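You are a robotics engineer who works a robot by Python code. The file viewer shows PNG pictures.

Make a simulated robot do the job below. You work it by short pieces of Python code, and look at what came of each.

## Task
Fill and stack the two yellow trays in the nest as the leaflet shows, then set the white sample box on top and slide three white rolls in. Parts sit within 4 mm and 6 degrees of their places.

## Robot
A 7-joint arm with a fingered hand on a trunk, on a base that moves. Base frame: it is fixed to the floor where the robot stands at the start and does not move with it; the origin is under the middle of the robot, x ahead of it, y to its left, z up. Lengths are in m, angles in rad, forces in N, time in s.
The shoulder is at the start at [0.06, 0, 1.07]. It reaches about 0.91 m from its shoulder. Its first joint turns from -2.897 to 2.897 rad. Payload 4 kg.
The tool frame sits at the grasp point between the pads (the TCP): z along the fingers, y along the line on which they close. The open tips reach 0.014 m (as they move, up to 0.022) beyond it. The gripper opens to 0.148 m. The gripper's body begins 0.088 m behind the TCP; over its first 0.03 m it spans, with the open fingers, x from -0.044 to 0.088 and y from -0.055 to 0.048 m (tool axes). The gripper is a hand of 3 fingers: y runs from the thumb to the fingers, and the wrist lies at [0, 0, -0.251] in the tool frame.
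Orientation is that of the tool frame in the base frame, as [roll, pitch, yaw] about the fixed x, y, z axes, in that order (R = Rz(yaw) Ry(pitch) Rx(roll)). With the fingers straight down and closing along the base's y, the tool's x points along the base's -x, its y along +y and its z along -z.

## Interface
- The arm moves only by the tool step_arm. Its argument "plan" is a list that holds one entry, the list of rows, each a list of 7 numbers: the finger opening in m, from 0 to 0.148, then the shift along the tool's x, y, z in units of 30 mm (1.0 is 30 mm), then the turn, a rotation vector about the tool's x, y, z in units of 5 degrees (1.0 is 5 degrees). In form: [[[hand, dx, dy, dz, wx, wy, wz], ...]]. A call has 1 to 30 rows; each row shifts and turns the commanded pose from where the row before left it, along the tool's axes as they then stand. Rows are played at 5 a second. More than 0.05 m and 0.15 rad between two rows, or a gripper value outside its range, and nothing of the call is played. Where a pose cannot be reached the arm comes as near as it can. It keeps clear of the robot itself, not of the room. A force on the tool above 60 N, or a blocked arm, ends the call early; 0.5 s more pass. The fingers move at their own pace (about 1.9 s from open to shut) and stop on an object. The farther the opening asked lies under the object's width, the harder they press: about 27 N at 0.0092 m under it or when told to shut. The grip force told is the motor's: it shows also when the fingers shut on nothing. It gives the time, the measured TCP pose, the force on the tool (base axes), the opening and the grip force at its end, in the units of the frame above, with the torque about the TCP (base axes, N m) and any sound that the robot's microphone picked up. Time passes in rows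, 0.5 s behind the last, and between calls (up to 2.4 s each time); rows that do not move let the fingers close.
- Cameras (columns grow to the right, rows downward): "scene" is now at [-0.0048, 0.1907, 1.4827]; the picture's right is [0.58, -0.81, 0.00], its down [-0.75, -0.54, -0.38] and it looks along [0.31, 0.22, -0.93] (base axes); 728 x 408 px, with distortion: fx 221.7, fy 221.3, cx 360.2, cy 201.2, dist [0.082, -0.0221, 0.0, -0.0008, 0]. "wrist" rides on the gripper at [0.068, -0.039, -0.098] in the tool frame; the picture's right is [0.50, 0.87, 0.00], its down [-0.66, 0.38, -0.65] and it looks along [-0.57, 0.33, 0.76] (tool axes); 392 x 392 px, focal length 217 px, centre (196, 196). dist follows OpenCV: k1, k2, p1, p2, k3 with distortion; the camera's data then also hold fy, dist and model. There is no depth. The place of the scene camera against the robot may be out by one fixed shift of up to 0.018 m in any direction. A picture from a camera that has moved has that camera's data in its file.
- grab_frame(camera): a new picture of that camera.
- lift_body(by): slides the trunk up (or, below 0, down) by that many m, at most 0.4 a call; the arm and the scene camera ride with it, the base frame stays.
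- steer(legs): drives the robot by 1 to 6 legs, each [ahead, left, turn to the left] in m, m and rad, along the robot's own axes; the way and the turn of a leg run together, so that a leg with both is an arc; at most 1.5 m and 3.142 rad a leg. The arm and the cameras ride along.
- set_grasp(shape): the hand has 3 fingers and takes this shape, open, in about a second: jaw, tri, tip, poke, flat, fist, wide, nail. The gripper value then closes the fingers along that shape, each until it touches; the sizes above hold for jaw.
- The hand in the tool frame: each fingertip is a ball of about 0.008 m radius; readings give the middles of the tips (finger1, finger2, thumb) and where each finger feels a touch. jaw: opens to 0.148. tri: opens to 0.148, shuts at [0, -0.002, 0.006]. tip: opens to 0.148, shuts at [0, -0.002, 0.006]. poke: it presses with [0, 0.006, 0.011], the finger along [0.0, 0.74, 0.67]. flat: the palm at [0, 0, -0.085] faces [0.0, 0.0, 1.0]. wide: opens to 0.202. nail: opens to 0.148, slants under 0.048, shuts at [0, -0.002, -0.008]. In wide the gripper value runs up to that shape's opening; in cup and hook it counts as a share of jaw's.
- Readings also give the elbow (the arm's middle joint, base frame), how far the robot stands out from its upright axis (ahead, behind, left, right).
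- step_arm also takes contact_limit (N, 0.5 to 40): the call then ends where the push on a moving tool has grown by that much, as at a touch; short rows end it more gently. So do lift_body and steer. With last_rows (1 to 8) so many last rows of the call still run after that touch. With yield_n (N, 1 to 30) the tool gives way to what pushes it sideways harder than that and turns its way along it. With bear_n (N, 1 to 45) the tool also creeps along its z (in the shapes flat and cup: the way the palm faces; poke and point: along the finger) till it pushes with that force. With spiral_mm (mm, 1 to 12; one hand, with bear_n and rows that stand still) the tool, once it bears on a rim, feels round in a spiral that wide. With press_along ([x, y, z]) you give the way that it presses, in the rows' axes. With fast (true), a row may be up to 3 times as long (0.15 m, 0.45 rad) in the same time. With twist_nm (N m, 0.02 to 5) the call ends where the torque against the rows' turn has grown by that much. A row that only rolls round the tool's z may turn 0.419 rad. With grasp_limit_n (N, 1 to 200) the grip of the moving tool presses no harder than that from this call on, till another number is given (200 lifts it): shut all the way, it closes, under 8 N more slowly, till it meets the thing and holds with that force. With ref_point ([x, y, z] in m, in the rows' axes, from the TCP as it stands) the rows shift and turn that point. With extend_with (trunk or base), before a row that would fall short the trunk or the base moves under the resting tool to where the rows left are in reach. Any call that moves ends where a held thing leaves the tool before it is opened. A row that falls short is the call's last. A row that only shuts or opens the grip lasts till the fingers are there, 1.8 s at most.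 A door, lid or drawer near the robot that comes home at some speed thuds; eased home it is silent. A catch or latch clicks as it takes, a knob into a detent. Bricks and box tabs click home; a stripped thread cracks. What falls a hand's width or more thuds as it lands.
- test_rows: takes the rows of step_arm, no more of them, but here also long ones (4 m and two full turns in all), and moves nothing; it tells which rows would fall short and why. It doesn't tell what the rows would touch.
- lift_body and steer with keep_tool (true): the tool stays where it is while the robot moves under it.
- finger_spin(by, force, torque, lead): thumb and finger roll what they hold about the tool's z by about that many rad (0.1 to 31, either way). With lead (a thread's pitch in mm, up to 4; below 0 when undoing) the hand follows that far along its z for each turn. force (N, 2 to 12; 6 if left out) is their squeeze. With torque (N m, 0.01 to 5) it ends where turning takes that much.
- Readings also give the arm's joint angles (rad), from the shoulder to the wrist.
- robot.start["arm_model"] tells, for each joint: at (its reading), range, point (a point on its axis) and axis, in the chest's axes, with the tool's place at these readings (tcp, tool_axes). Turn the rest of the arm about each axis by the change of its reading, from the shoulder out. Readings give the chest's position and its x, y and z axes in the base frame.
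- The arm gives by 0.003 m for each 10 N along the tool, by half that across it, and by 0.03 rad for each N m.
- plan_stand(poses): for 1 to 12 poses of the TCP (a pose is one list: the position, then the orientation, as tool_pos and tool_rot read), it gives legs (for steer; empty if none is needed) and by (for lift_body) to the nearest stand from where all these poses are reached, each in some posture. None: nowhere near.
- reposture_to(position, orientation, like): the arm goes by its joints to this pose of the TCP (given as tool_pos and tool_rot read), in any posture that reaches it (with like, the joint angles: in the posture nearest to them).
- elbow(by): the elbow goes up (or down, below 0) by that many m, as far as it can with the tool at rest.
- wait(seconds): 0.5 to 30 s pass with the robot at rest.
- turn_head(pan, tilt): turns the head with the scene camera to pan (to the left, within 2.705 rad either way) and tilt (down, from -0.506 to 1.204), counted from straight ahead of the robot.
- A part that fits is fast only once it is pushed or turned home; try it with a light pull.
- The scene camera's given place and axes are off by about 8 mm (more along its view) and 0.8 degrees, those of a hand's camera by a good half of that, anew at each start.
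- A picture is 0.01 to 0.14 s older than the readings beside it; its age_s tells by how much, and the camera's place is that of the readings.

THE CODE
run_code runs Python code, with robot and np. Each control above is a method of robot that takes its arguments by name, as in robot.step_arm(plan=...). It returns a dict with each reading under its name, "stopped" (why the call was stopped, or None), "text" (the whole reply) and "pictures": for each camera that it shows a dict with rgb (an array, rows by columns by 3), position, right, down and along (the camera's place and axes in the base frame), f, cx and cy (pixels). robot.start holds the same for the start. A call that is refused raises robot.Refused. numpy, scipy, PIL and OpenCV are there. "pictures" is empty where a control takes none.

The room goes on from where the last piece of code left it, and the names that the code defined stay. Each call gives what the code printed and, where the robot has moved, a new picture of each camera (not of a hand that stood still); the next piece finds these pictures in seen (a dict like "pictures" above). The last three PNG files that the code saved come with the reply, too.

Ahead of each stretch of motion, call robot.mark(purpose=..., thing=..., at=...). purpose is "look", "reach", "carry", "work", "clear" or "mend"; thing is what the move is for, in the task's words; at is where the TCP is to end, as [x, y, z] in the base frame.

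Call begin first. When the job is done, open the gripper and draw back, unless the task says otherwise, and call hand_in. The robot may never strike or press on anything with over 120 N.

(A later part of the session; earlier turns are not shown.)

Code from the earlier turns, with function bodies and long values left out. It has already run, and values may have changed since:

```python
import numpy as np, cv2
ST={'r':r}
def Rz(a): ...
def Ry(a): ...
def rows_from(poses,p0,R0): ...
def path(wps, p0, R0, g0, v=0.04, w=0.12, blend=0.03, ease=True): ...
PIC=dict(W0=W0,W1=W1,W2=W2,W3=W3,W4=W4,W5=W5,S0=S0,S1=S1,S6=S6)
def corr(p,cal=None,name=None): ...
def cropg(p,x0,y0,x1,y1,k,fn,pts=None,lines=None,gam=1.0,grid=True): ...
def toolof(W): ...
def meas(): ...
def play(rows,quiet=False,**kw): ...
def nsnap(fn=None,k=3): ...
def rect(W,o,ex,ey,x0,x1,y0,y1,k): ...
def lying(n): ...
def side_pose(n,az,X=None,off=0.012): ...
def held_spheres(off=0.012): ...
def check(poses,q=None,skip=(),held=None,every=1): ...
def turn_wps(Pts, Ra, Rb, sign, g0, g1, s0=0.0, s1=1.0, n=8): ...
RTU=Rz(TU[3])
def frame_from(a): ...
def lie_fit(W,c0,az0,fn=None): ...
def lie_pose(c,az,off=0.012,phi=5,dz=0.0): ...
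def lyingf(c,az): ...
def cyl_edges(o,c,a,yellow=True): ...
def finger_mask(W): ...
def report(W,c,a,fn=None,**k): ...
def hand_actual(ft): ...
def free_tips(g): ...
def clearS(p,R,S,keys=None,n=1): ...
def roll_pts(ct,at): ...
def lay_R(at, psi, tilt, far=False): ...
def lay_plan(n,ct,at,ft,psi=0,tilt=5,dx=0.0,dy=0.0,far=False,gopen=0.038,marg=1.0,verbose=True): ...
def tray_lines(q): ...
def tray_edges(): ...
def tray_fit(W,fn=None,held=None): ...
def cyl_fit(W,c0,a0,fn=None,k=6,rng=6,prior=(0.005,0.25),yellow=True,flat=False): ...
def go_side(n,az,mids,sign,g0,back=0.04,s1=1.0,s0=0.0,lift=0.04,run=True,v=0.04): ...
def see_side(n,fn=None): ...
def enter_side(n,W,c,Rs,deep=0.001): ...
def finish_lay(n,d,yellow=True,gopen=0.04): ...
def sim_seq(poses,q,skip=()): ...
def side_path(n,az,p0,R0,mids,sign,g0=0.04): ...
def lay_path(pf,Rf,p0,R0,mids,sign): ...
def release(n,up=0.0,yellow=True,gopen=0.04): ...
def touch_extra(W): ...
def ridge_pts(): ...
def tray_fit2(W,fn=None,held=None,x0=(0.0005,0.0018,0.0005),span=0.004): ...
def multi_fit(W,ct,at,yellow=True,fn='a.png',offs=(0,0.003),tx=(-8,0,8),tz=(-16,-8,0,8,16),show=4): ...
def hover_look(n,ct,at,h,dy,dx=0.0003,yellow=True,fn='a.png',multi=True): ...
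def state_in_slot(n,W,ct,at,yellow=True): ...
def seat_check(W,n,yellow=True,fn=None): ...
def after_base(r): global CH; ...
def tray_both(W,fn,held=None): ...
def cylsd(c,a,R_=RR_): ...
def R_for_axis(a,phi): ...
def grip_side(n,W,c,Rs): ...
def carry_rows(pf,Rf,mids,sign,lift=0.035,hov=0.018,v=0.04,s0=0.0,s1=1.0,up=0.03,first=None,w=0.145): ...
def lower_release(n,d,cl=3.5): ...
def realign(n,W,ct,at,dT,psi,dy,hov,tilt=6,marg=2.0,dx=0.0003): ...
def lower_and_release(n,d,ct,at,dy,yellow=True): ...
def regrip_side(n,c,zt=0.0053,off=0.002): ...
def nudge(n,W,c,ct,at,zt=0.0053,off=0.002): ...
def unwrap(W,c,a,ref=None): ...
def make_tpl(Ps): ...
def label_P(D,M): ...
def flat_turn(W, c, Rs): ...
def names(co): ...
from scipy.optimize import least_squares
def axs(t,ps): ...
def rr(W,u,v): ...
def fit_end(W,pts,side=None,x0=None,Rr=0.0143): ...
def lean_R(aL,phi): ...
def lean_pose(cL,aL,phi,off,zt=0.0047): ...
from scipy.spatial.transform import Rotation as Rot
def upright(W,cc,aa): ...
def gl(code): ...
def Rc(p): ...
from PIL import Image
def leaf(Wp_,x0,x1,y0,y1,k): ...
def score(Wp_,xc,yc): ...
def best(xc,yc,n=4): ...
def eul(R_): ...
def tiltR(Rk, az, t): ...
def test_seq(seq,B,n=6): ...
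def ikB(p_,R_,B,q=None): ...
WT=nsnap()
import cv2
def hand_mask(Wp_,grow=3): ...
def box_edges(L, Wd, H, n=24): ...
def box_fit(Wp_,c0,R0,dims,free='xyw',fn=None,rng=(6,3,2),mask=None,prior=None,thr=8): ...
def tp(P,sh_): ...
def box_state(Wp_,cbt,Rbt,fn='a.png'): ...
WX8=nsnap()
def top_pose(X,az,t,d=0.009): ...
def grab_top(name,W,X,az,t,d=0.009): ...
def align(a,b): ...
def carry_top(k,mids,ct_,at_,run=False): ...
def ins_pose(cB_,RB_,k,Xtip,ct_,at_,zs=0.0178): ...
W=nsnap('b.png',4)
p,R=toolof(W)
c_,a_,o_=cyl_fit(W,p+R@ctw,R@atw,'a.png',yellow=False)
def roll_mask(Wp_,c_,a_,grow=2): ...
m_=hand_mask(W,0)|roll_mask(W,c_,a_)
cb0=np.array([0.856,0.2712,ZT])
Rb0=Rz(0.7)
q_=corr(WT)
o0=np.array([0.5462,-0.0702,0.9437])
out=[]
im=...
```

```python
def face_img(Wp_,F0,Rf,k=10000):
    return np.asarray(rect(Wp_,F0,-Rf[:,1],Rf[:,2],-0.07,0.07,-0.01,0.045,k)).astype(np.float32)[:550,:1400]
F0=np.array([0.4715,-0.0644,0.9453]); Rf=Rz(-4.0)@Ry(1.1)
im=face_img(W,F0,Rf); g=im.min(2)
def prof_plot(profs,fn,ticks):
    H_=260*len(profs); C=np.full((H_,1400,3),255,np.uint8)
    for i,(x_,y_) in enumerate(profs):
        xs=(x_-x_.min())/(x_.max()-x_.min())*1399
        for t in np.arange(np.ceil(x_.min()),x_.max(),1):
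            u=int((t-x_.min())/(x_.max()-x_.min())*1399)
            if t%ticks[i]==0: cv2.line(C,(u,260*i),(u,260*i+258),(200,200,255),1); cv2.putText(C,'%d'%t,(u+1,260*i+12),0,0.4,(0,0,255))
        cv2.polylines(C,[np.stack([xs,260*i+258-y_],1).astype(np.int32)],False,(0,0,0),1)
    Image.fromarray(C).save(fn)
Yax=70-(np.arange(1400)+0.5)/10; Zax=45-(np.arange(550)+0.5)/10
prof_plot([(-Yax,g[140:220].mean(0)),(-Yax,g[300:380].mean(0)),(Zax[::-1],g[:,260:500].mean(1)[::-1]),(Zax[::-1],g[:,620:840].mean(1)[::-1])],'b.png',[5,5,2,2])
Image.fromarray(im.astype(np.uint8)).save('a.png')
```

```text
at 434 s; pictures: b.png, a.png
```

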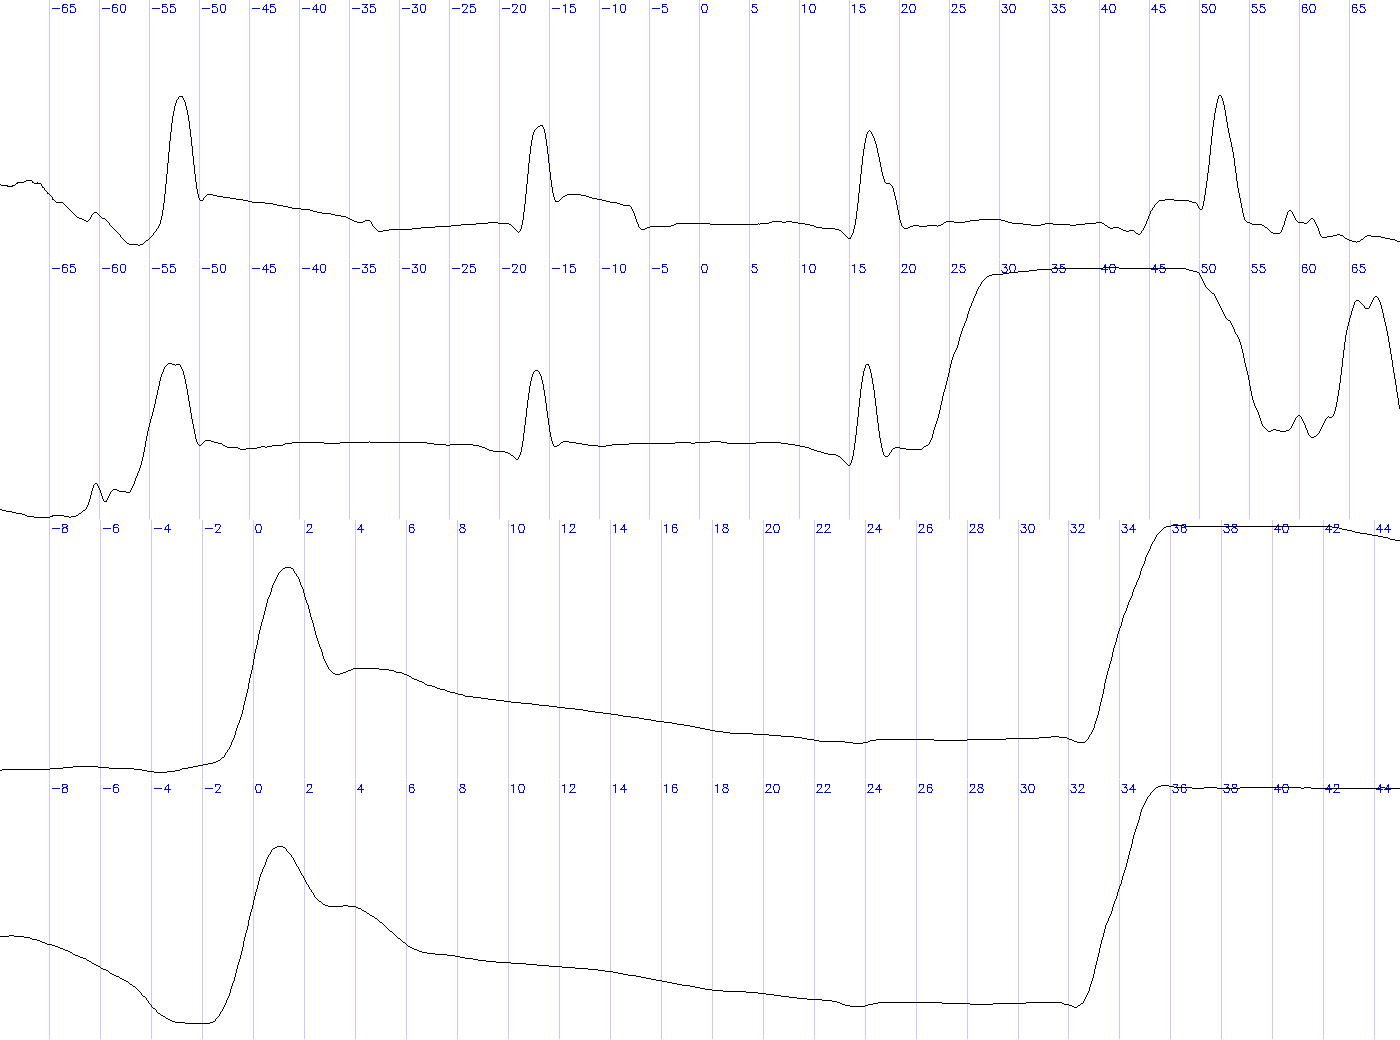

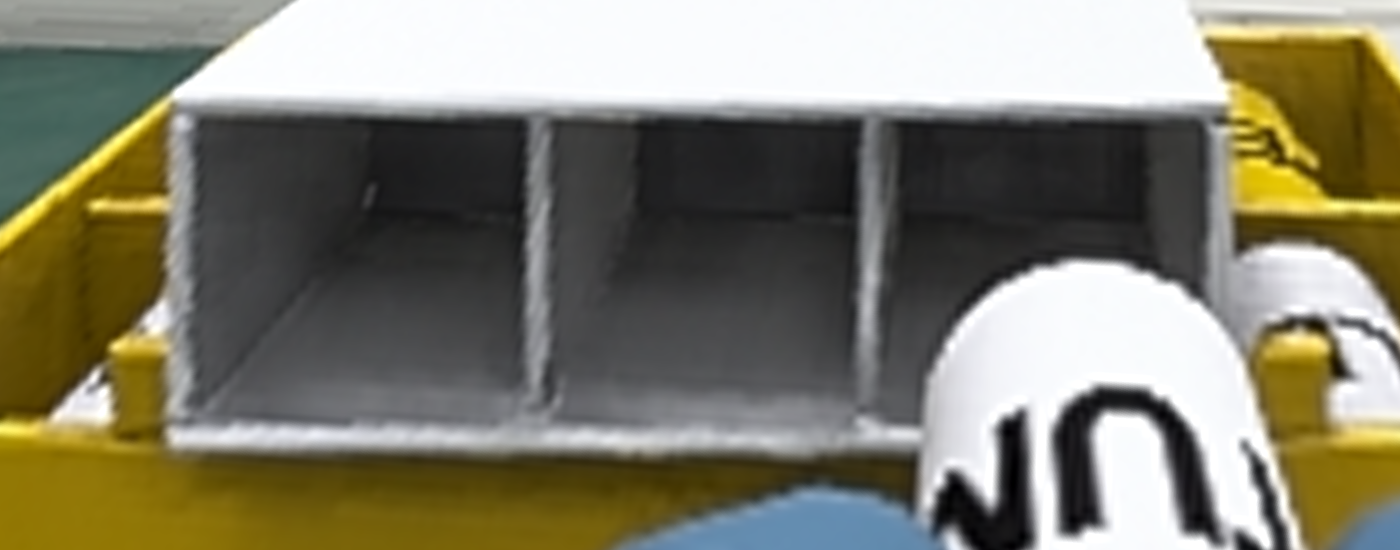

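```python
cam_=Rf.T@(corr(W)['position']-F0); print('cam',cam_*1000,'stop depth',(0.0238-0.00215)/(cam_[2]-0.0238)*(-cam_[0])*1000)
def face_fit(Wp_,F0,Rf,mask,fn=None,free='xyzr',rngs=(4,2.5,1.5,1.5)):
    q_=corr(Wp_); g=np.asarray(Wp_['rgb'],np.float32).min(2)
    P=[];D=[];K=[]
    for Y in (-0.0521,-0.0165,0.0165,0.0521):
        for Z in np.linspace(0.006,0.030,12): P.append([0,Y,Z]); D.append([0,0,1]); K.append(0)
    for Y in np.linspace(-0.048,0.048,41):
        if abs(abs(Y)-0.0165)>0.004:
            P.append([0,Y,0.00115]); D.append([0,1,0]); K.append(0)
            P.append([0,Y,0.0340]); D.append([0,1,0]); K.append(1)
    P=np.array(P);D=np.array(D,float);K=np.array(K); idx=['xyzrpw'.index(k) for k in free]; x=np.zeros(6)
    def pr(X):
        Y=(X-q_['position'])@Rc(q_); return Y[:,:2]/Y[:,2:]*q_['f']+[q_['cx'],q_['cy']]
    def model(x):
        R_=Rot.from_rotvec(x[3:]).as_matrix()@Rf; return F0+x[:3]+P@R_.T,D@R_.T,R_
    for rg in rngs:
        X,Dw,_=model(x); uv=pr(X); tn=pr(X+Dw*0.001)-uv; tn/=np.linalg.norm(tn,axis=1)[:,None]; nn=np.stack([-tn[:,1],tn[:,0]],1)
        obs=[];ii=[]
        for i in range(len(P)):
            s=np.arange(-rg-2,rg+2.01,0.25); pp=uv[i]+s[:,None]*nn[i]
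            if pp.min()<2 or pp.max()>389 or mask[pp[:,1].round().astype(int),pp[:,0].round().astype(int)].any(): continue
            v=np.mean([cv2.remap(g,(pp[:,0]+k*tn[i,0]).astype(np.float32)[None],(pp[:,1]+k*tn[i,1]).astype(np.float32)[None],cv2.INTER_CUBIC)[0] for k in (-1,0,1)],0)
            ss=s[8:-8]
            sc=(v[8:-8]-np.maximum(v[:-16],v[16:])) if K[i]==0 else np.abs(v[12:-4]-v[4:-12])
            j=np.argmax(sc)
            if sc[j]<12 or j in (0,len(sc)-1): continue
            if K[i]==0:
                vv=v[8:-8] if rg>2 else v[8:-8]; w_=np.clip(v-(v[j+8]-0.6*sc[j]),0,None)*(np.abs(s-ss[j])<=1.75); c_=w_@s/w_.sum()
            else:
                w_=np.clip(sc-0.6*sc[j],0,None); c_=w_@ss/w_.sum()
            obs.append(uv[i]+nn[i]*c_); ii.append(i)
        obs=np.array(obs); ii=np.array(ii)
        def res(v):
            y=x.copy(); y[idx]=v
            return np.concatenate([((pr(model(y)[0][ii])-obs)*nn[ii]).sum(1)*np.where(K[ii]==1,0.6,1),y[idx]/np.array([.004,.004,.004,.02,.02,.02])[idx]*0.3])
        o_=least_squares(res,x[idx],loss='cauchy',f_scale=0.3,x_scale=0.001); x[idx]=o_.x
    X,_,R_=model(x); uv=pr(X)
    if fn:
        u0,v0=np.clip(uv.min(0)-30,0,391).astype(int); u1,v1=np.clip(uv.max(0)+30,0,392).astype(int); k=6
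        im=cv2.resize(np.asarray(Wp_['rgb']).astype(np.uint8)[v0:v1,u0:u1],None,fx=k,fy=k,interpolation=cv2.INTER_CUBIC)
        for i in range(len(P)): cv2.circle(im,(int((uv[i,0]-u0+.5)*k),int((uv[i,1]-v0+.5)*k)),2,(255,0,0) if i in ii else (0,0,255),-1)
        Image.fromarray(im).save(fn)
    print('face',(F0+x[:3]).round(4),'rpy',np.degrees(Rot.from_matrix(R_).as_euler('xyz')).round(2),'n',len(ii),'res',np.median(np.abs(o_.fun[:len(ii)])).round(2))
    return F0+x[:3],R_
F1_,Rf1=face_fit(W,F0,Rf,m_,'a.png')
F2_,Rf2=face_fit(W,F0+[0.002,0.001,-0.001],Rf,m_,None,'xyzrw')
print('roll tip in face frame',Rf1.T@(c_-a_*0.0285-F1_)*1000,Rf1.T@a_)
```

```text
cam [-167.6655  -25.198    93.7476] stop depth 51.895437083037876
face [ 0.4714 -0.0645  0.9453] rpy [ 0.26  1.12 -4.  ] n 97 res 0.11
face [ 0.4721 -0.0644  0.9451] rpy [ 0.73  1.14 -2.82] n 98 res 0.12
roll tip in face frame [-22.1086 -36.9801  14.9384] [-0.9995  0.0064 -0.0293]
at 434 s; pictures: a.png
```

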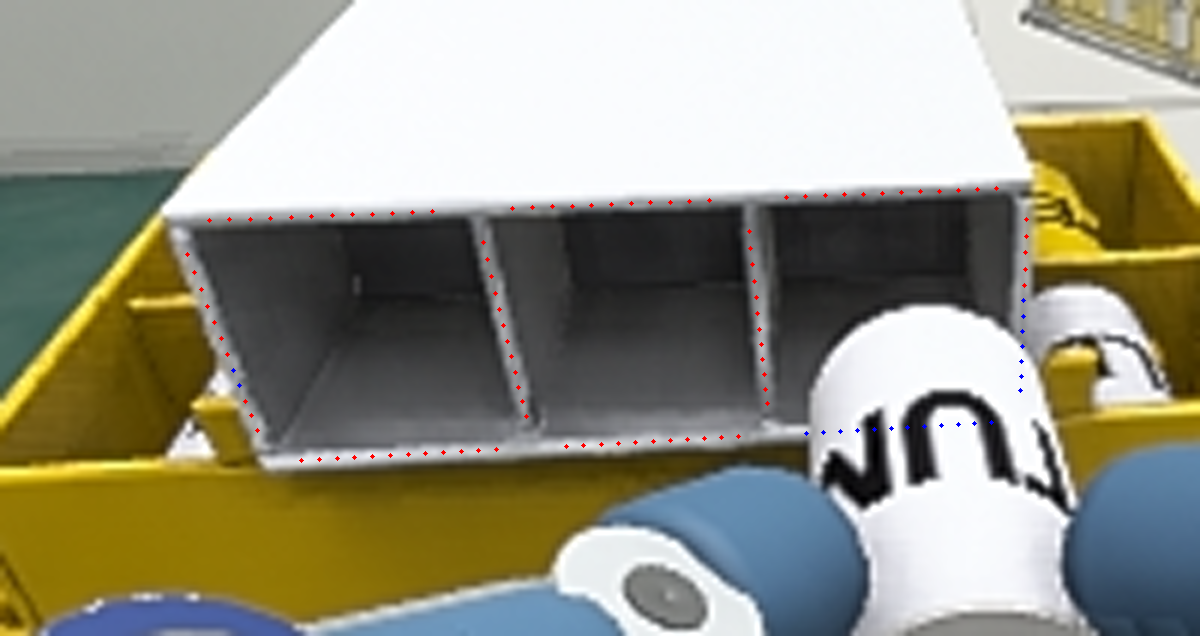

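```python
YAWB=-3.9
RS=Rz(YAWB)
def see_ins(ct_,at_,F0,Rf,fn='a.png',fnr=None,others=()):
    W=nsnap(); p,R=toolof(W)
    c_,a_,o_=cyl_fit(W,p+R@ct_,R@at_,fnr,yellow=False)
    m=hand_mask(W,0)|roll_mask(W,c_,a_)
    for co in others: m|=roll_mask(W,co,-RS[:,0])
    F,Rf_=face_fit(W,F0,Rf,m,fn)
    print('roll fit',o_,'in tool',(R.T@(c_-p)*1000).round(1),(R.T@a_).round(3))
    print('tip in level face frame',(RS.T@(c_-a_*0.0285-F)*1000).round(1),'axis',(RS.T@a_).round(3))
    return W,c_,a_,F,Rf_
def move_tip(W,c_,a_,F,tip,v=0.02,cl=None,turn=True,g=0.0,vias=()):
    p,R=toolof(W); pc_,Rc_=ST['cmd']
    dR=align(a_,-RS[:,0]) if turn else np.eye(3)
    e_=c_-a_*0.0285
    wps=[(pc_+(F+RS@np.array(t_)+dR@(p-e_))-p,dR@Rc_,g) for t_ in list(vias)+[tip]]
    poses=path(wps,pc_,Rc_,ST['g'],v,0.1,0.004)
    rows=rows_from(poses,pc_,Rc_)
    t_=robot.test_rows(plan=[rows])['text']; assert 'every row' in t_, t_
    return play(rows,False,**({'contact_limit':cl} if cl else {}))
ctw=R.T@(c_-p); atw=R.T@a_
robot.mark(purpose='carry',thing='white roll into the sample box',at=[float(v) for v in F1_+RS@np.array([-0.057,0,0.014])])
r=move_tip(W,c_,a_,F1_,(-0.004,0,0.0133),v=0.02)
W,c_,a_,F1_,Rf1=see_ins(ctw,atw,F1_,Rf1,'a.png','b.png')
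```

```text
t 435.4 stop None | pos [ 0.4156 -0.0559  0.9599] err mm [ 2.5  1.3 -0.2] mrad [ 2. -7.  0.] rd [-3.  -1.1 -0.6] F [0.2, 0.2, -0.7] T [-0.01, -0.01, -0.01] w 0.0262 gf 12.3 q [1.429, 0.778, -0.305, 2.337, 1.66, 1.726, -0.981]
  > fingertips: [[0.018, 0.0092, 0.0048], [-0.0177, 0.0112, 0.0049], [-0.0003, -0.0171, 0.0054]]
  > touch: [[0.013, 0.0082, 0.0051], [-0.0125, 0.0093, 0.0053], [0.0005, -0.0119, 0.0049]]
face [ 0.4726 -0.0639  0.9444] rpy [-0.33  1.08 -4.01] n 67 res 0.12
roll fit (109, 0.25) in tool [-1.2  0.9 25.8] [ 0.002  0.118 -0.993]
tip in level face frame [-3.4  1.6 12.8] axis [-1.    -0.005 -0.005]
at 435 s; pictures: scene, wrist, b.png, a.png
```

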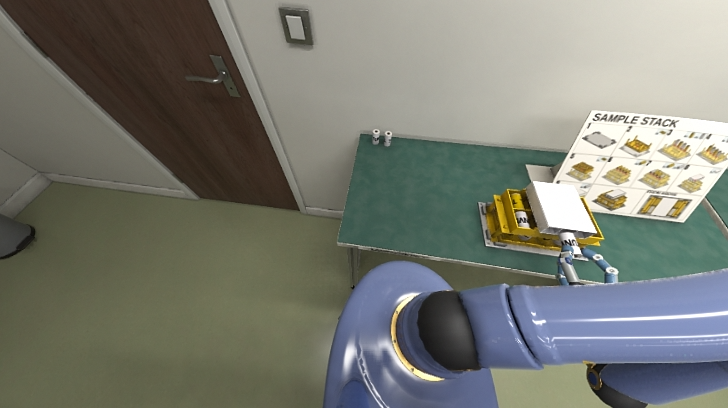

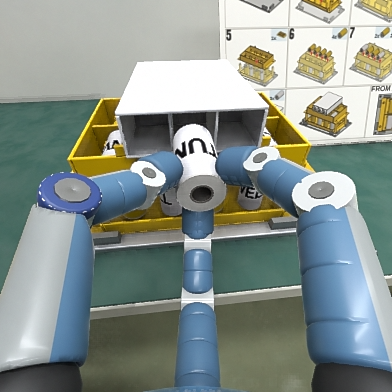

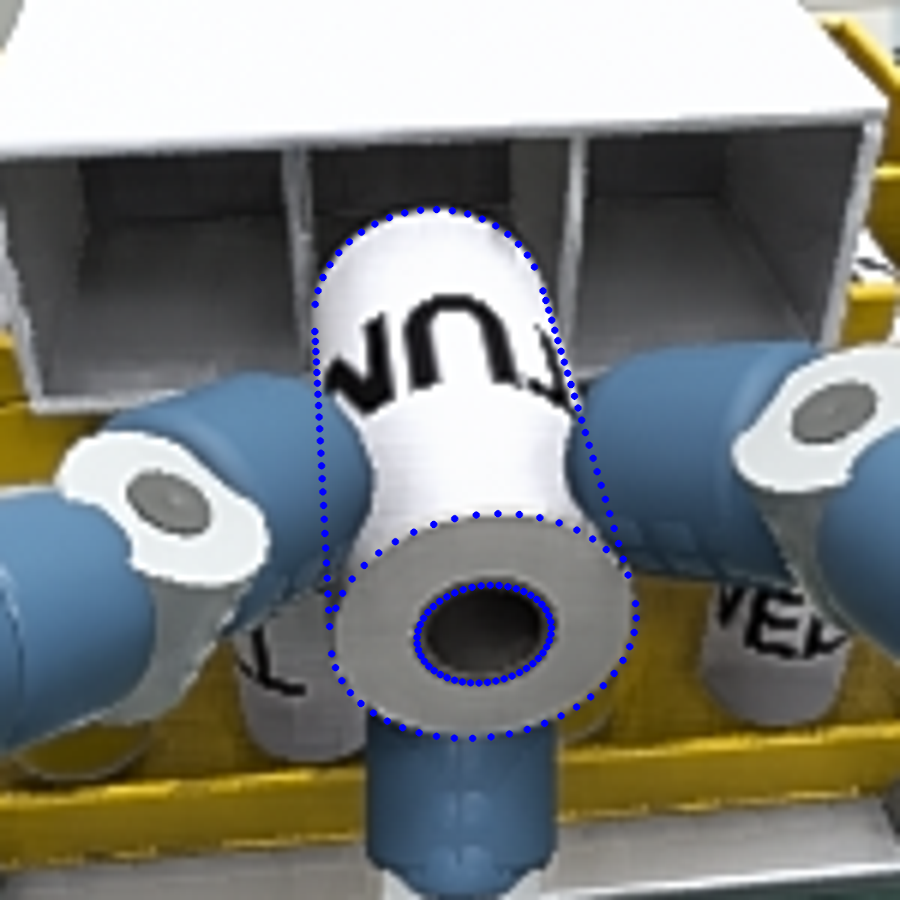

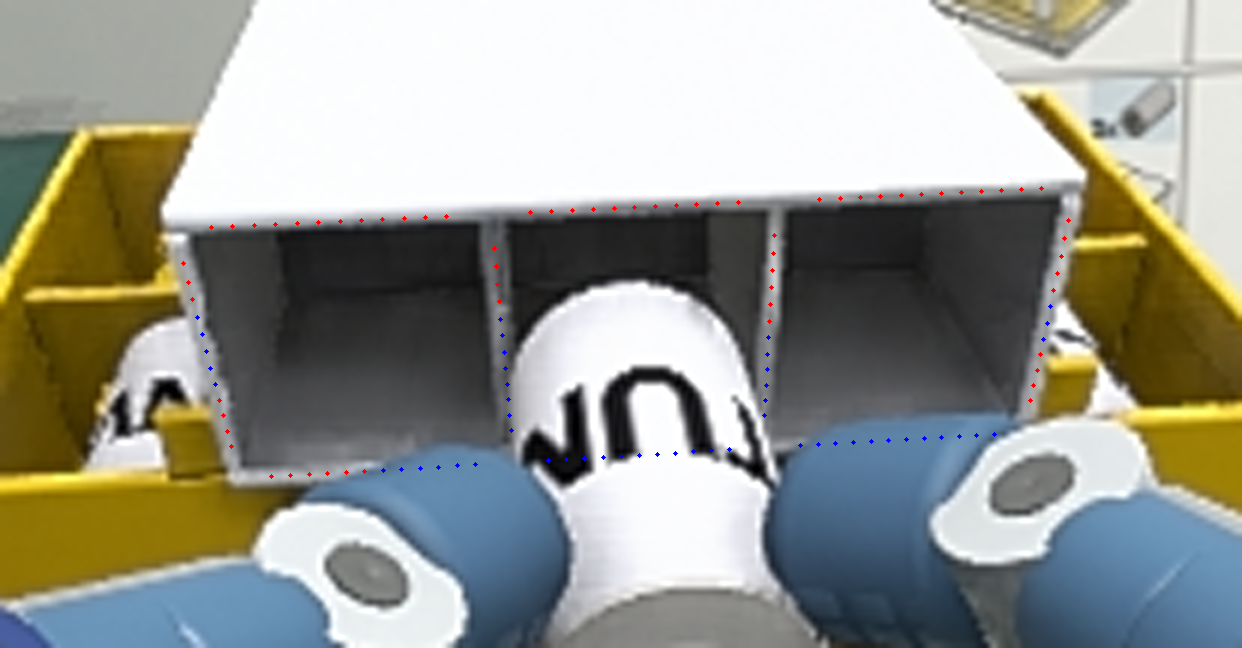

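```python
p,R=toolof(W); ctw=(ctw+R.T@(c_-p))/2; atw=R.T@a_
c_=p+R@ctw
Fold=F1_.copy()
robot.mark(purpose='work',thing='white sample box',at=[float(v) for v in F1_+RS@np.array([-0.051,0,0.014])])
r=move_tip(W,c_,a_,F1_,(0.002,0,0.0137),v=0.003,cl=2.5,turn=False,vias=[(-0.0015,0,0.0137)])
W,c_,a_,F1_,Rf1=see_ins(ctw,atw,F1_+[0.001,0,-0.002],Rf1,'a.png')
print('face moved',RS.T@(F1_-Fold)*1000)
```

```text
t 436.8 stop stopped in row 4: the force on the tool changed by as much as was asked; the commanded pose now lies on the row's line, as far along as the tool got | pos [ 0.4175 -0.0584  0.9607] err mm [-1.3  1.   0.1] mrad [-1. -5.  3.] rd [-0.8 -2.1 -1.5] F [-1.7, -0.2, -0.1] T [0.02, 0.03, 0.02] w 0.0255 gf 11.9 q [1.422, 0.778, -0.3, 2.33, 1.67, 1.721, -0.972]
  > fingertips: [[0.018, 0.0109, 0.005], [-0.0177, 0.0112, 0.0049], [-0.0003, -0.0171, 0.0054]]
  > touch: [[0.0135, 0.0088, 0.0048], [-0.0133, 0.0089, 0.0045], [-0.0002, -0.0121, 0.0054]]
  > stopped in row 4: the force on the tool changed by as much as was asked; the commanded pose now lies on the row's line, as far along as the tool got
face [ 0.4716 -0.0644  0.9413] rpy [-0.64  1.06 -4.01] n 55 res 0.12
roll fit (112, 0.28) in tool [-1.2  1.4 25.9] [-0.005  0.1   -0.995]
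tip in level face frame [-0.2 -1.1 16.3] axis [-1.     0.01  -0.001]
face moved [-1.002  -0.5613 -3.1184]
at 437 s; pictures: scene, wrist, a.png
```

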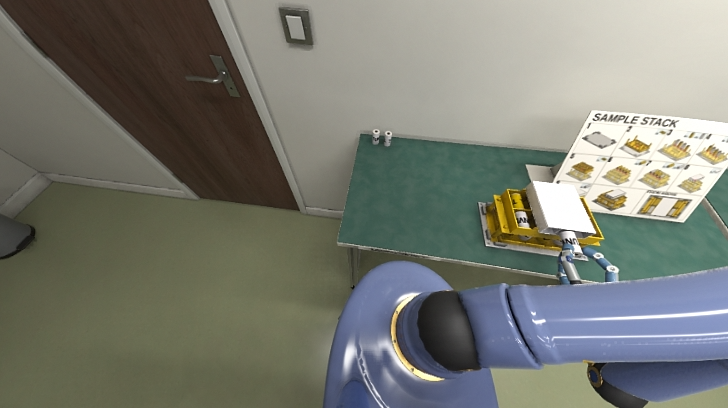

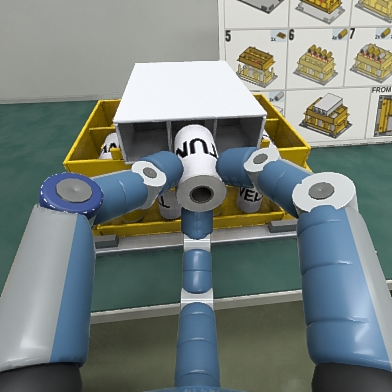

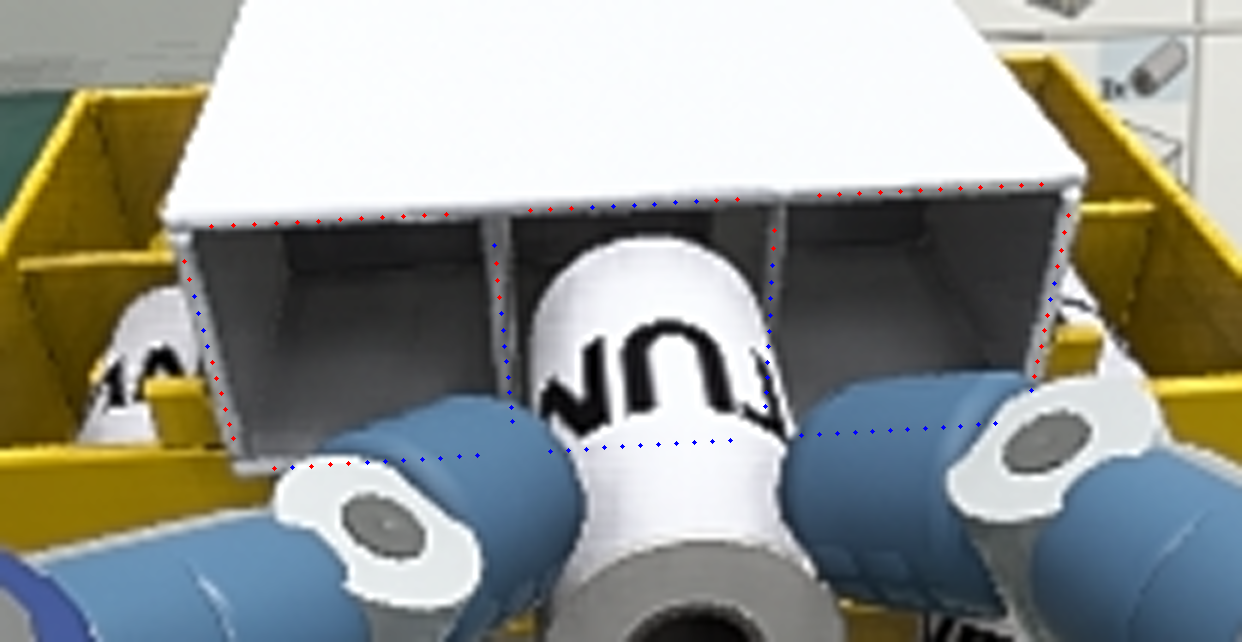

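```python
m_=hand_mask(W,0)|roll_mask(W,c_,a_)
print(box_fit(W,F1_+RS@np.array([0.075,0,0]),RS,(0.150,0.1062,0.035),'xyzrp',None,rng=(3,2,1.5),mask=m_)[0])
F1_,Rf1=face_fit(W,F1_,RS,m_,None)
p,R=toolof(W); ctw=(ctw+R.T@(c_-p))/2; atw=R.T@a_; c_=p+R@ctw
print('tip',RS.T@(c_-a_*0.0285-F1_)*1000)
robot.mark(purpose='carry',thing='white roll into the sample box',at=[float(v) for v in F1_+RS@np.array([-0.02,0,0.0177])])
r=move_tip(W,c_,a_,F1_,(0.006,0,0.0177),v=0.003,cl=2.5,turn=False,vias=[(-0.002,-0.0003,0.0173),(-0.001,0,0.0177)])
W,c_,a_,F1_,Rf1=see_ins(ctw,atw,F1_,RS,'a.png')
```

```text
box [ 0.5453 -0.069   0.942 ] rpy [-0.47 -0.37 -3.9 ] dims [150.  106.2  35. ] n 105 res 0.17
[ 0.5453 -0.069   0.942 ]
face [ 0.4719 -0.0645  0.9414] rpy [-0.61 -0.04 -3.9 ] n 55 res 0.11
tip [-0.8532 -0.7595 16.5073]
t 438.1 stop stopped in row 4: the force on the tool changed by as much as was asked; the commanded pose now lies on the row's line, as far along as the tool got | pos [ 0.4197 -0.0572  0.9627] err mm [-4.7  0.9  0.8] mrad [ 2. -1. -1.] rd [-2.2 -2.4 -2.1] F [-0.4, 0.7, 0.0] T [-0.01, 0.01, 0.04] w 0.0256 gf 11.8 q [1.421, 0.771, -0.3, 2.334, 1.672, 1.719, -0.97]
  > fingertips: [[0.018, 0.0109, 0.005], [-0.0177, 0.0112, 0.0049], [-0.0003, -0.0171, 0.0054]]
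  > touch: [[0.0124, 0.0089, 0.0049], [-0.0136, 0.009, 0.0055], [0.0, -0.0103, 0.0047]]
  > stopped in row 4: the force on the tool changed by as much as was asked; the commanded pose now lies on the row's line, as far along as the tool got
face [ 0.4733 -0.0646  0.942 ] rpy [-0.67 -0.05 -3.9 ] n 49 res 0.11
roll fit (109, 0.3) in tool [-1.3  2.  25.7] [ 0.011  0.087 -0.996]
tip in level face frame [-0.1 -0.2 16.6] axis [-1.     0.015  0.019]
at 438 s; pictures: scene, wrist, a.png
```

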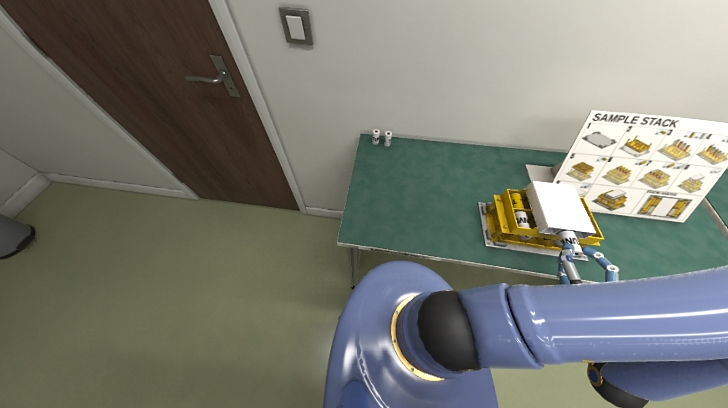

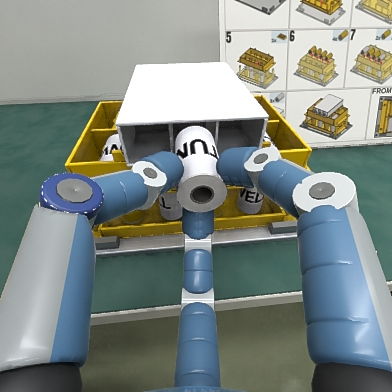

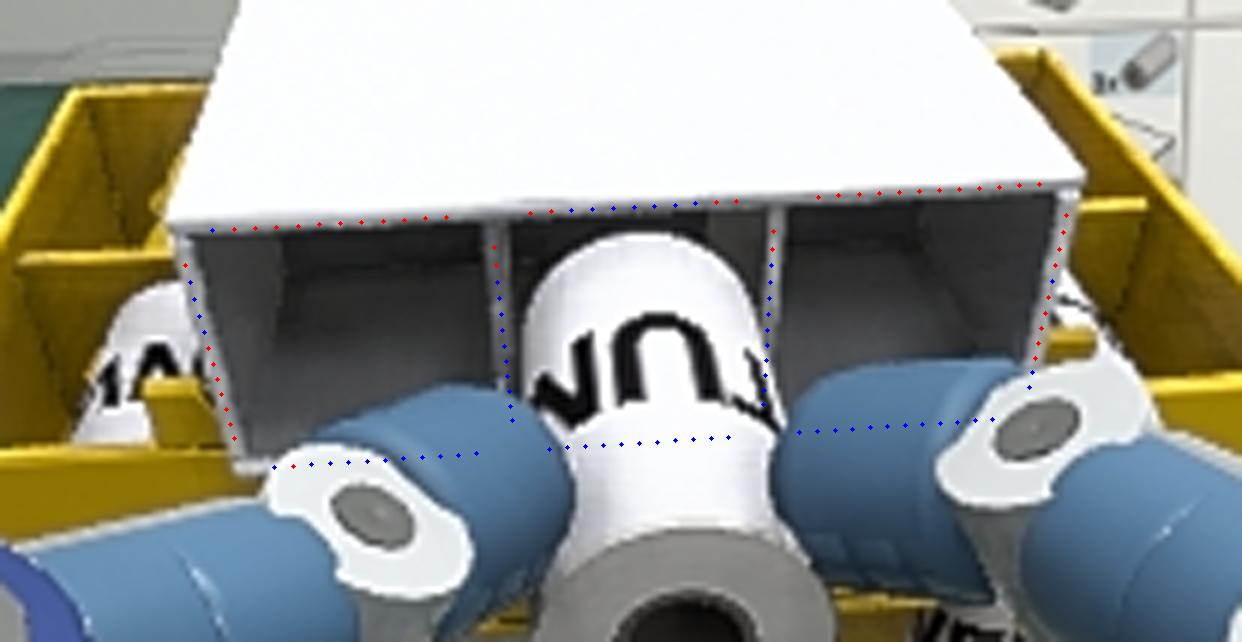

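```python
print(ST['cmd'][0],meas()[0])
p,R=toolof(W); ctw=R.T@(c_-p); atw=R.T@a_
r=move_tip(W,c_,a_,F1_,(-0.0018,0.0001,0.0182),v=0.003,turn=True)
W,c_,a_,F1_,Rf1=see_ins(ctw,atw,F1_,RS,'a.png')
```

```text
[ 0.4197 -0.0572  0.9627] [ 0.4197 -0.0572  0.9627]
t 438.8 stop None | pos [ 0.418  -0.0576  0.9624] err mm [ 0.2  0.  -0.8] mrad [5. 0. 0.] rd [-1.4 -2.  -1.2] F [-0.2, 0.5, -0.1] T [-0.02, 0.02, -0.01] w 0.0256 gf 12.0 q [1.429, 0.785, -0.297, 2.318, 1.655, 1.737, -0.967]
  > fingertips: [[0.018, 0.0109, 0.005], [-0.0177, 0.0112, 0.0049], [-0.0003, -0.0171, 0.0054]]
  > touch: [[0.0121, 0.0086, 0.0051], [-0.0127, 0.0088, 0.0055], [-0.0005, -0.011, 0.005]]
face [ 0.4729 -0.0651  0.9417] rpy [-0.6  -0.04 -3.9 ] n 46 res 0.08
roll fit (114, 0.27) in tool [-1.4  2.  26. ] [ 0.008  0.091 -0.996]
tip in level face frame [-1.   0.7 17.7] axis [-1.    -0.002 -0.003]
at 439 s; pictures: scene, wrist, a.png
```

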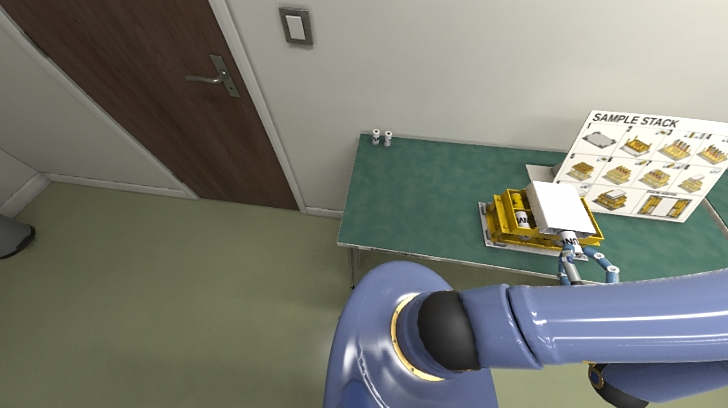

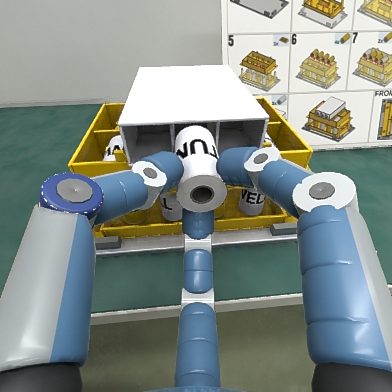

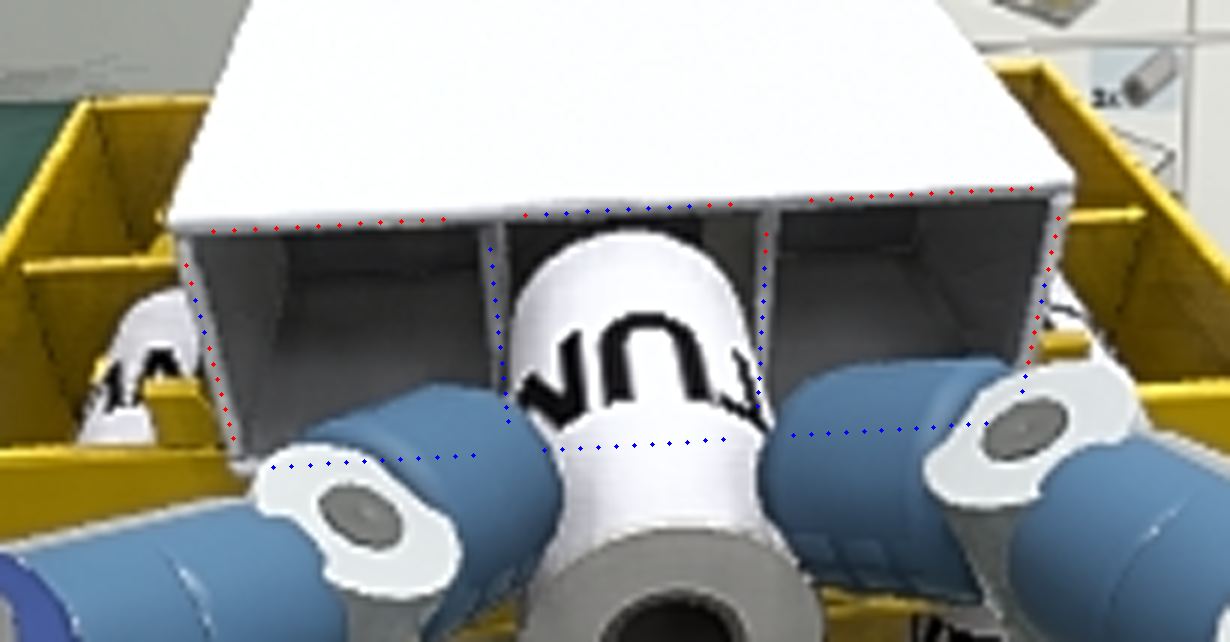

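```python
p,R=toolof(W); ctw=R.T@(c_-p); atw=R.T@a_
r=move_tip(W,c_,a_,F1_,(0.010,0.0002,0.0179),v=0.004,cl=2.5,turn=False,vias=[(0.0,0.0003,0.0179)])
W,c_,a_,F1_,Rf1=see_ins(ctw,atw,F1_,RS,'a.png','b.png')
```

```text
t 440.2 stop None | pos [ 0.4277 -0.06    0.9627] err mm [-1.  -1.1 -0.8] mrad [4. 1. 1.] rd [-1.1 -2.1 -2.2] F [0.9, 0.5, -0.3] T [-0.02, -0.01, -0.02] w 0.0256 gf 11.7 q [1.408, 0.782, -0.279, 2.318, 1.686, 1.721, -0.96]
  > fingertips: [[0.018, 0.0109, 0.005], [-0.0177, 0.0112, 0.0049], [-0.0003, -0.0171, 0.0054]]
  > touch: [[0.0123, 0.0092, 0.0049], [-0.013, 0.0087, 0.005], [0.0005, -0.0116, 0.0053]]
face [ 0.4716 -0.0657  0.9418] rpy [-0.67 -0.05 -3.9 ] n 42 res 0.1
roll fit (104, 0.38) in tool [-5.2  4.1 28.5] [ 0.07   0.061 -0.996]
tip in level face frame [12.4 -0.3 11.5] axis [-0.998 -0.008  0.066]
at 440 s; pictures: scene, wrist, b.png, a.png
```

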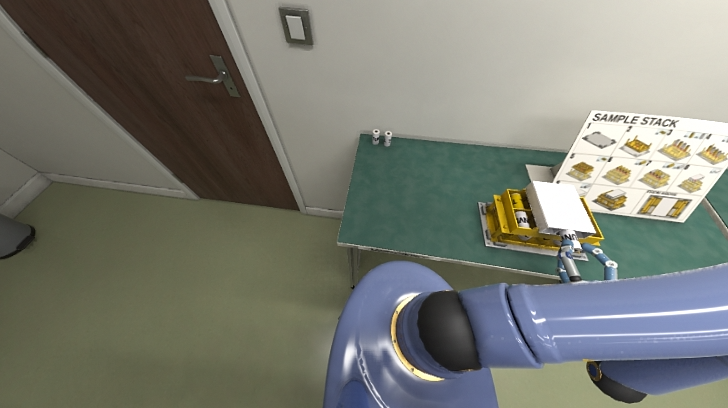

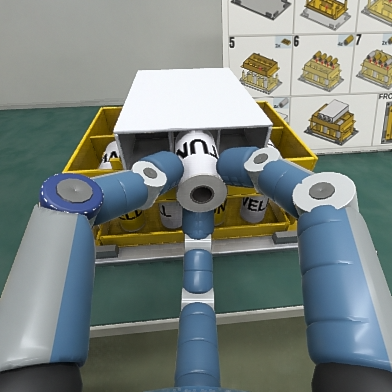

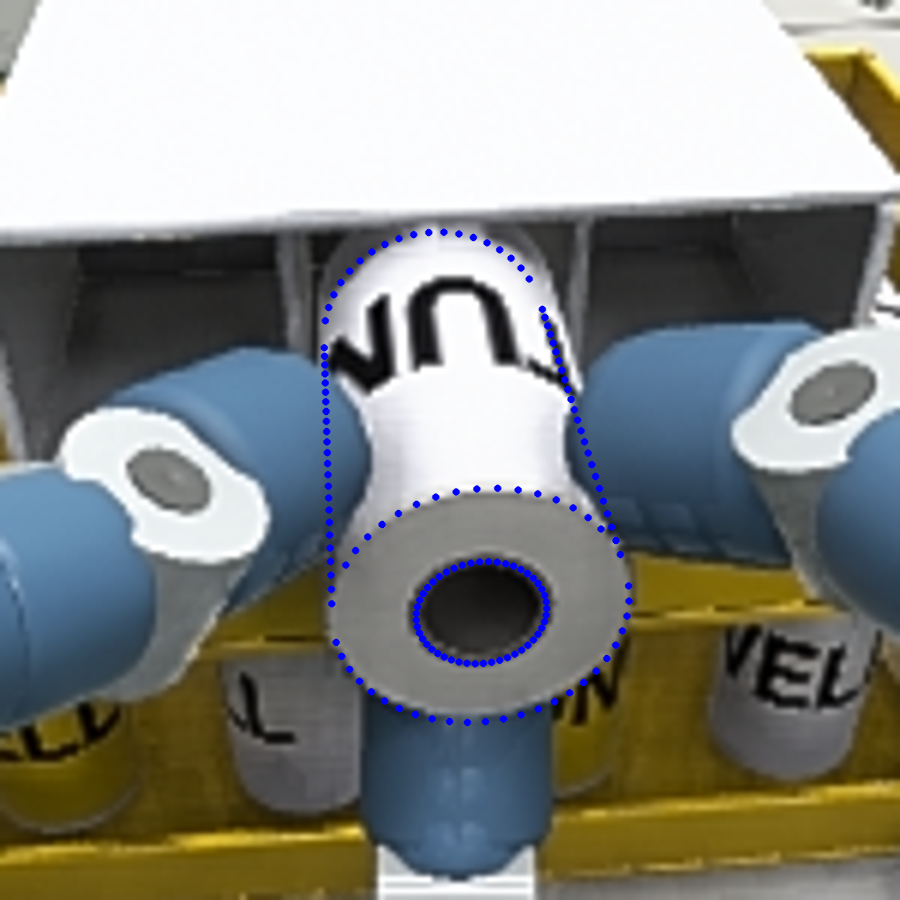

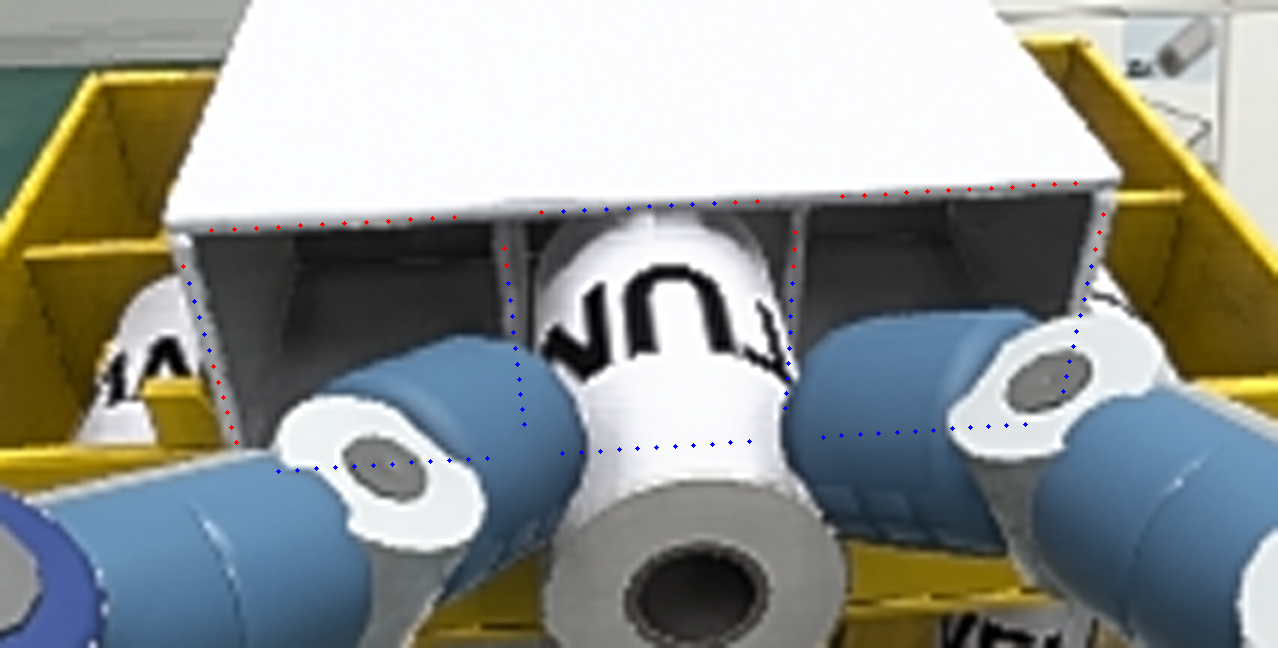

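```python
def held_now(W,ct_,at_):
    p,R=toolof(W); return p+R@ct_,R@at_
c_,a_=held_now(W,ctw,atw); print(RS.T@(c_-a_*0.0285-F1_)*1000)
pc_,Rc_=ST['cmd']
poses=path([(pc_+RS@np.array([0.026,0.0,-0.0003]),Rc_,0.0)],pc_,Rc_,0.0,0.005,0.1)
r=play(rows_from(poses,pc_,Rc_),False,contact_limit=2.5)
W=nsnap(); c_,a_=held_now(W,ctw,atw)
F1_,Rf1=face_fit(W,F1_,RS,hand_mask(W,0)|roll_mask(W,c_,a_),'a.png')
print(RS.T@(c_-a_*0.0285-F1_)*1000)
```

```text
[10.111  -0.328  17.8289]
t 442.0 stop None | pos [ 0.4537 -0.0614  0.9638] err mm [-1.  -0.8  0.6] mrad [ 4.  2. -2.] rd [-0.8 -1.5 -1.8] F [0.6, 0.4, -0.5] T [0.02, 0.02, 0.05] w 0.0255 gf 12.0 q [1.367, 0.773, -0.241, 2.318, 1.754, 1.688, -0.951]
  > fingertips: [[0.0168, 0.0114, 0.0045], [-0.0179, 0.0095, 0.0051], [-0.0003, -0.0171, 0.0054]]
  > touch: [[0.0122, 0.0088, 0.005], [-0.0125, 0.0095, 0.0052], [-0.0006, -0.0111, 0.0044]]
face [ 0.4719 -0.0666  0.9442] rpy [-2.5  -0.17 -3.9 ] n 12 res 0.04
[35.7078  0.7324 16.4419]
at 442 s; pictures: scene, wrist, a.png
```

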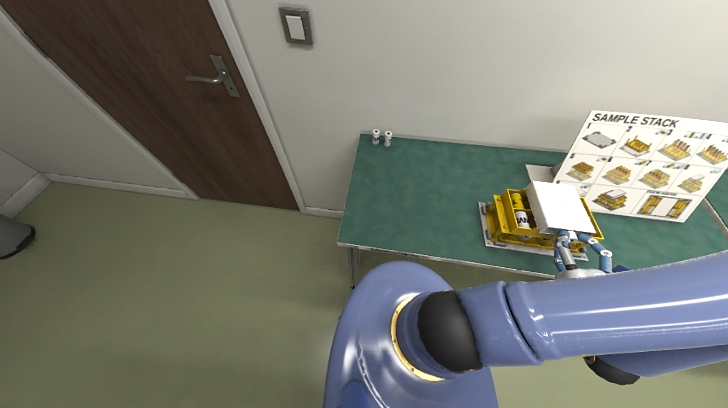

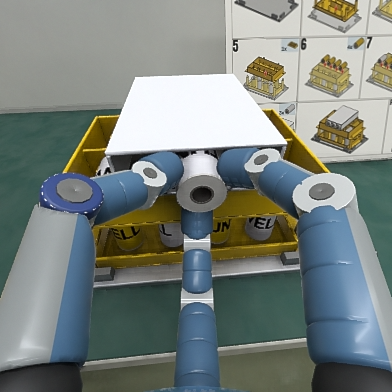

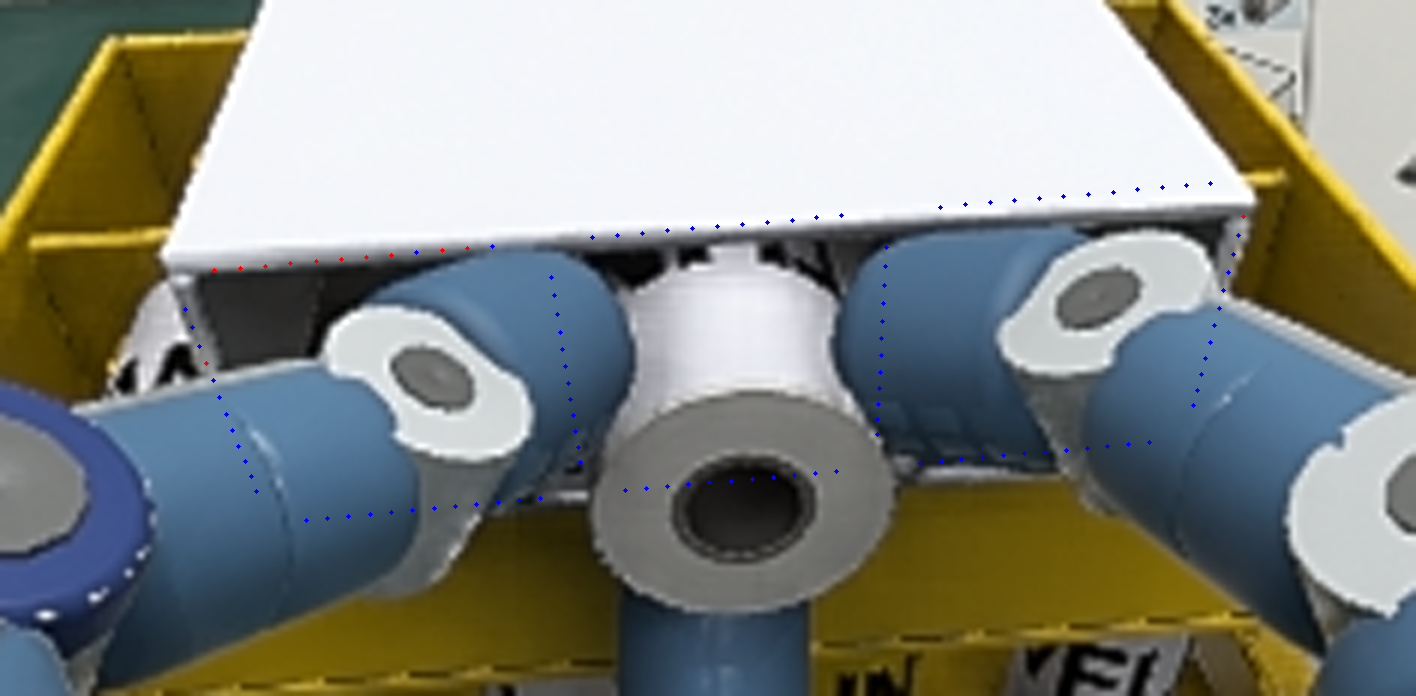

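```python
FACE=np.array([0.4721,-0.0652,0.9417])
def let_go_and_close(back=0.021):
    pc_,Rc_=ST['cmd']
    pb=pc_+RS@np.array([-back,0,-0.0008])
    robot.mark(purpose='work',thing='white roll into the sample box',at=[float(v) for v in pc_])
    rows=rows_from([(pc_,Rc_,0.042),(pc_+(pb-pc_)*0.45,Rc_,0.042),(pb,Rc_,0.040),(pb,Rc_,0.005)],pc_,Rc_)
    return play(rows)
r=let_go_and_close()
W=nsnap(); cropg(W,90,90,310,250,6,'a.png')
p,R=toolof(W); print('tips',[(RS.T@(p+R@np.array(t)-FACE)*1000).round(1) for t in W['r']['fingertips']])
```

```text
t 445.3 stop None | pos [ 0.4323 -0.0594  0.9623] err mm [-1.4 -0.1 -0.1] mrad [4. 1. 1.] rd [-1.1 -3.1 -1.9] F [0.6, 0.4, -0.3] T [-0.02, -0.01, 0.03] w 0.0053 gf 0.1 q [1.403, 0.782, -0.272, 2.316, 1.696, 1.716, -0.96]
  > fingertips: [[0.0074, 0.0041, 0.0046], [-0.007, 0.0042, 0.0053], [0.0003, -0.0087, 0.0057]]
tips [array([-35.9,  -4.5,  24.7]), array([-35.1,   2.6,  12.2]), array([-33.7,  10. ,  25. ])]
at 445 s; pictures: scene, wrist, a.png
```

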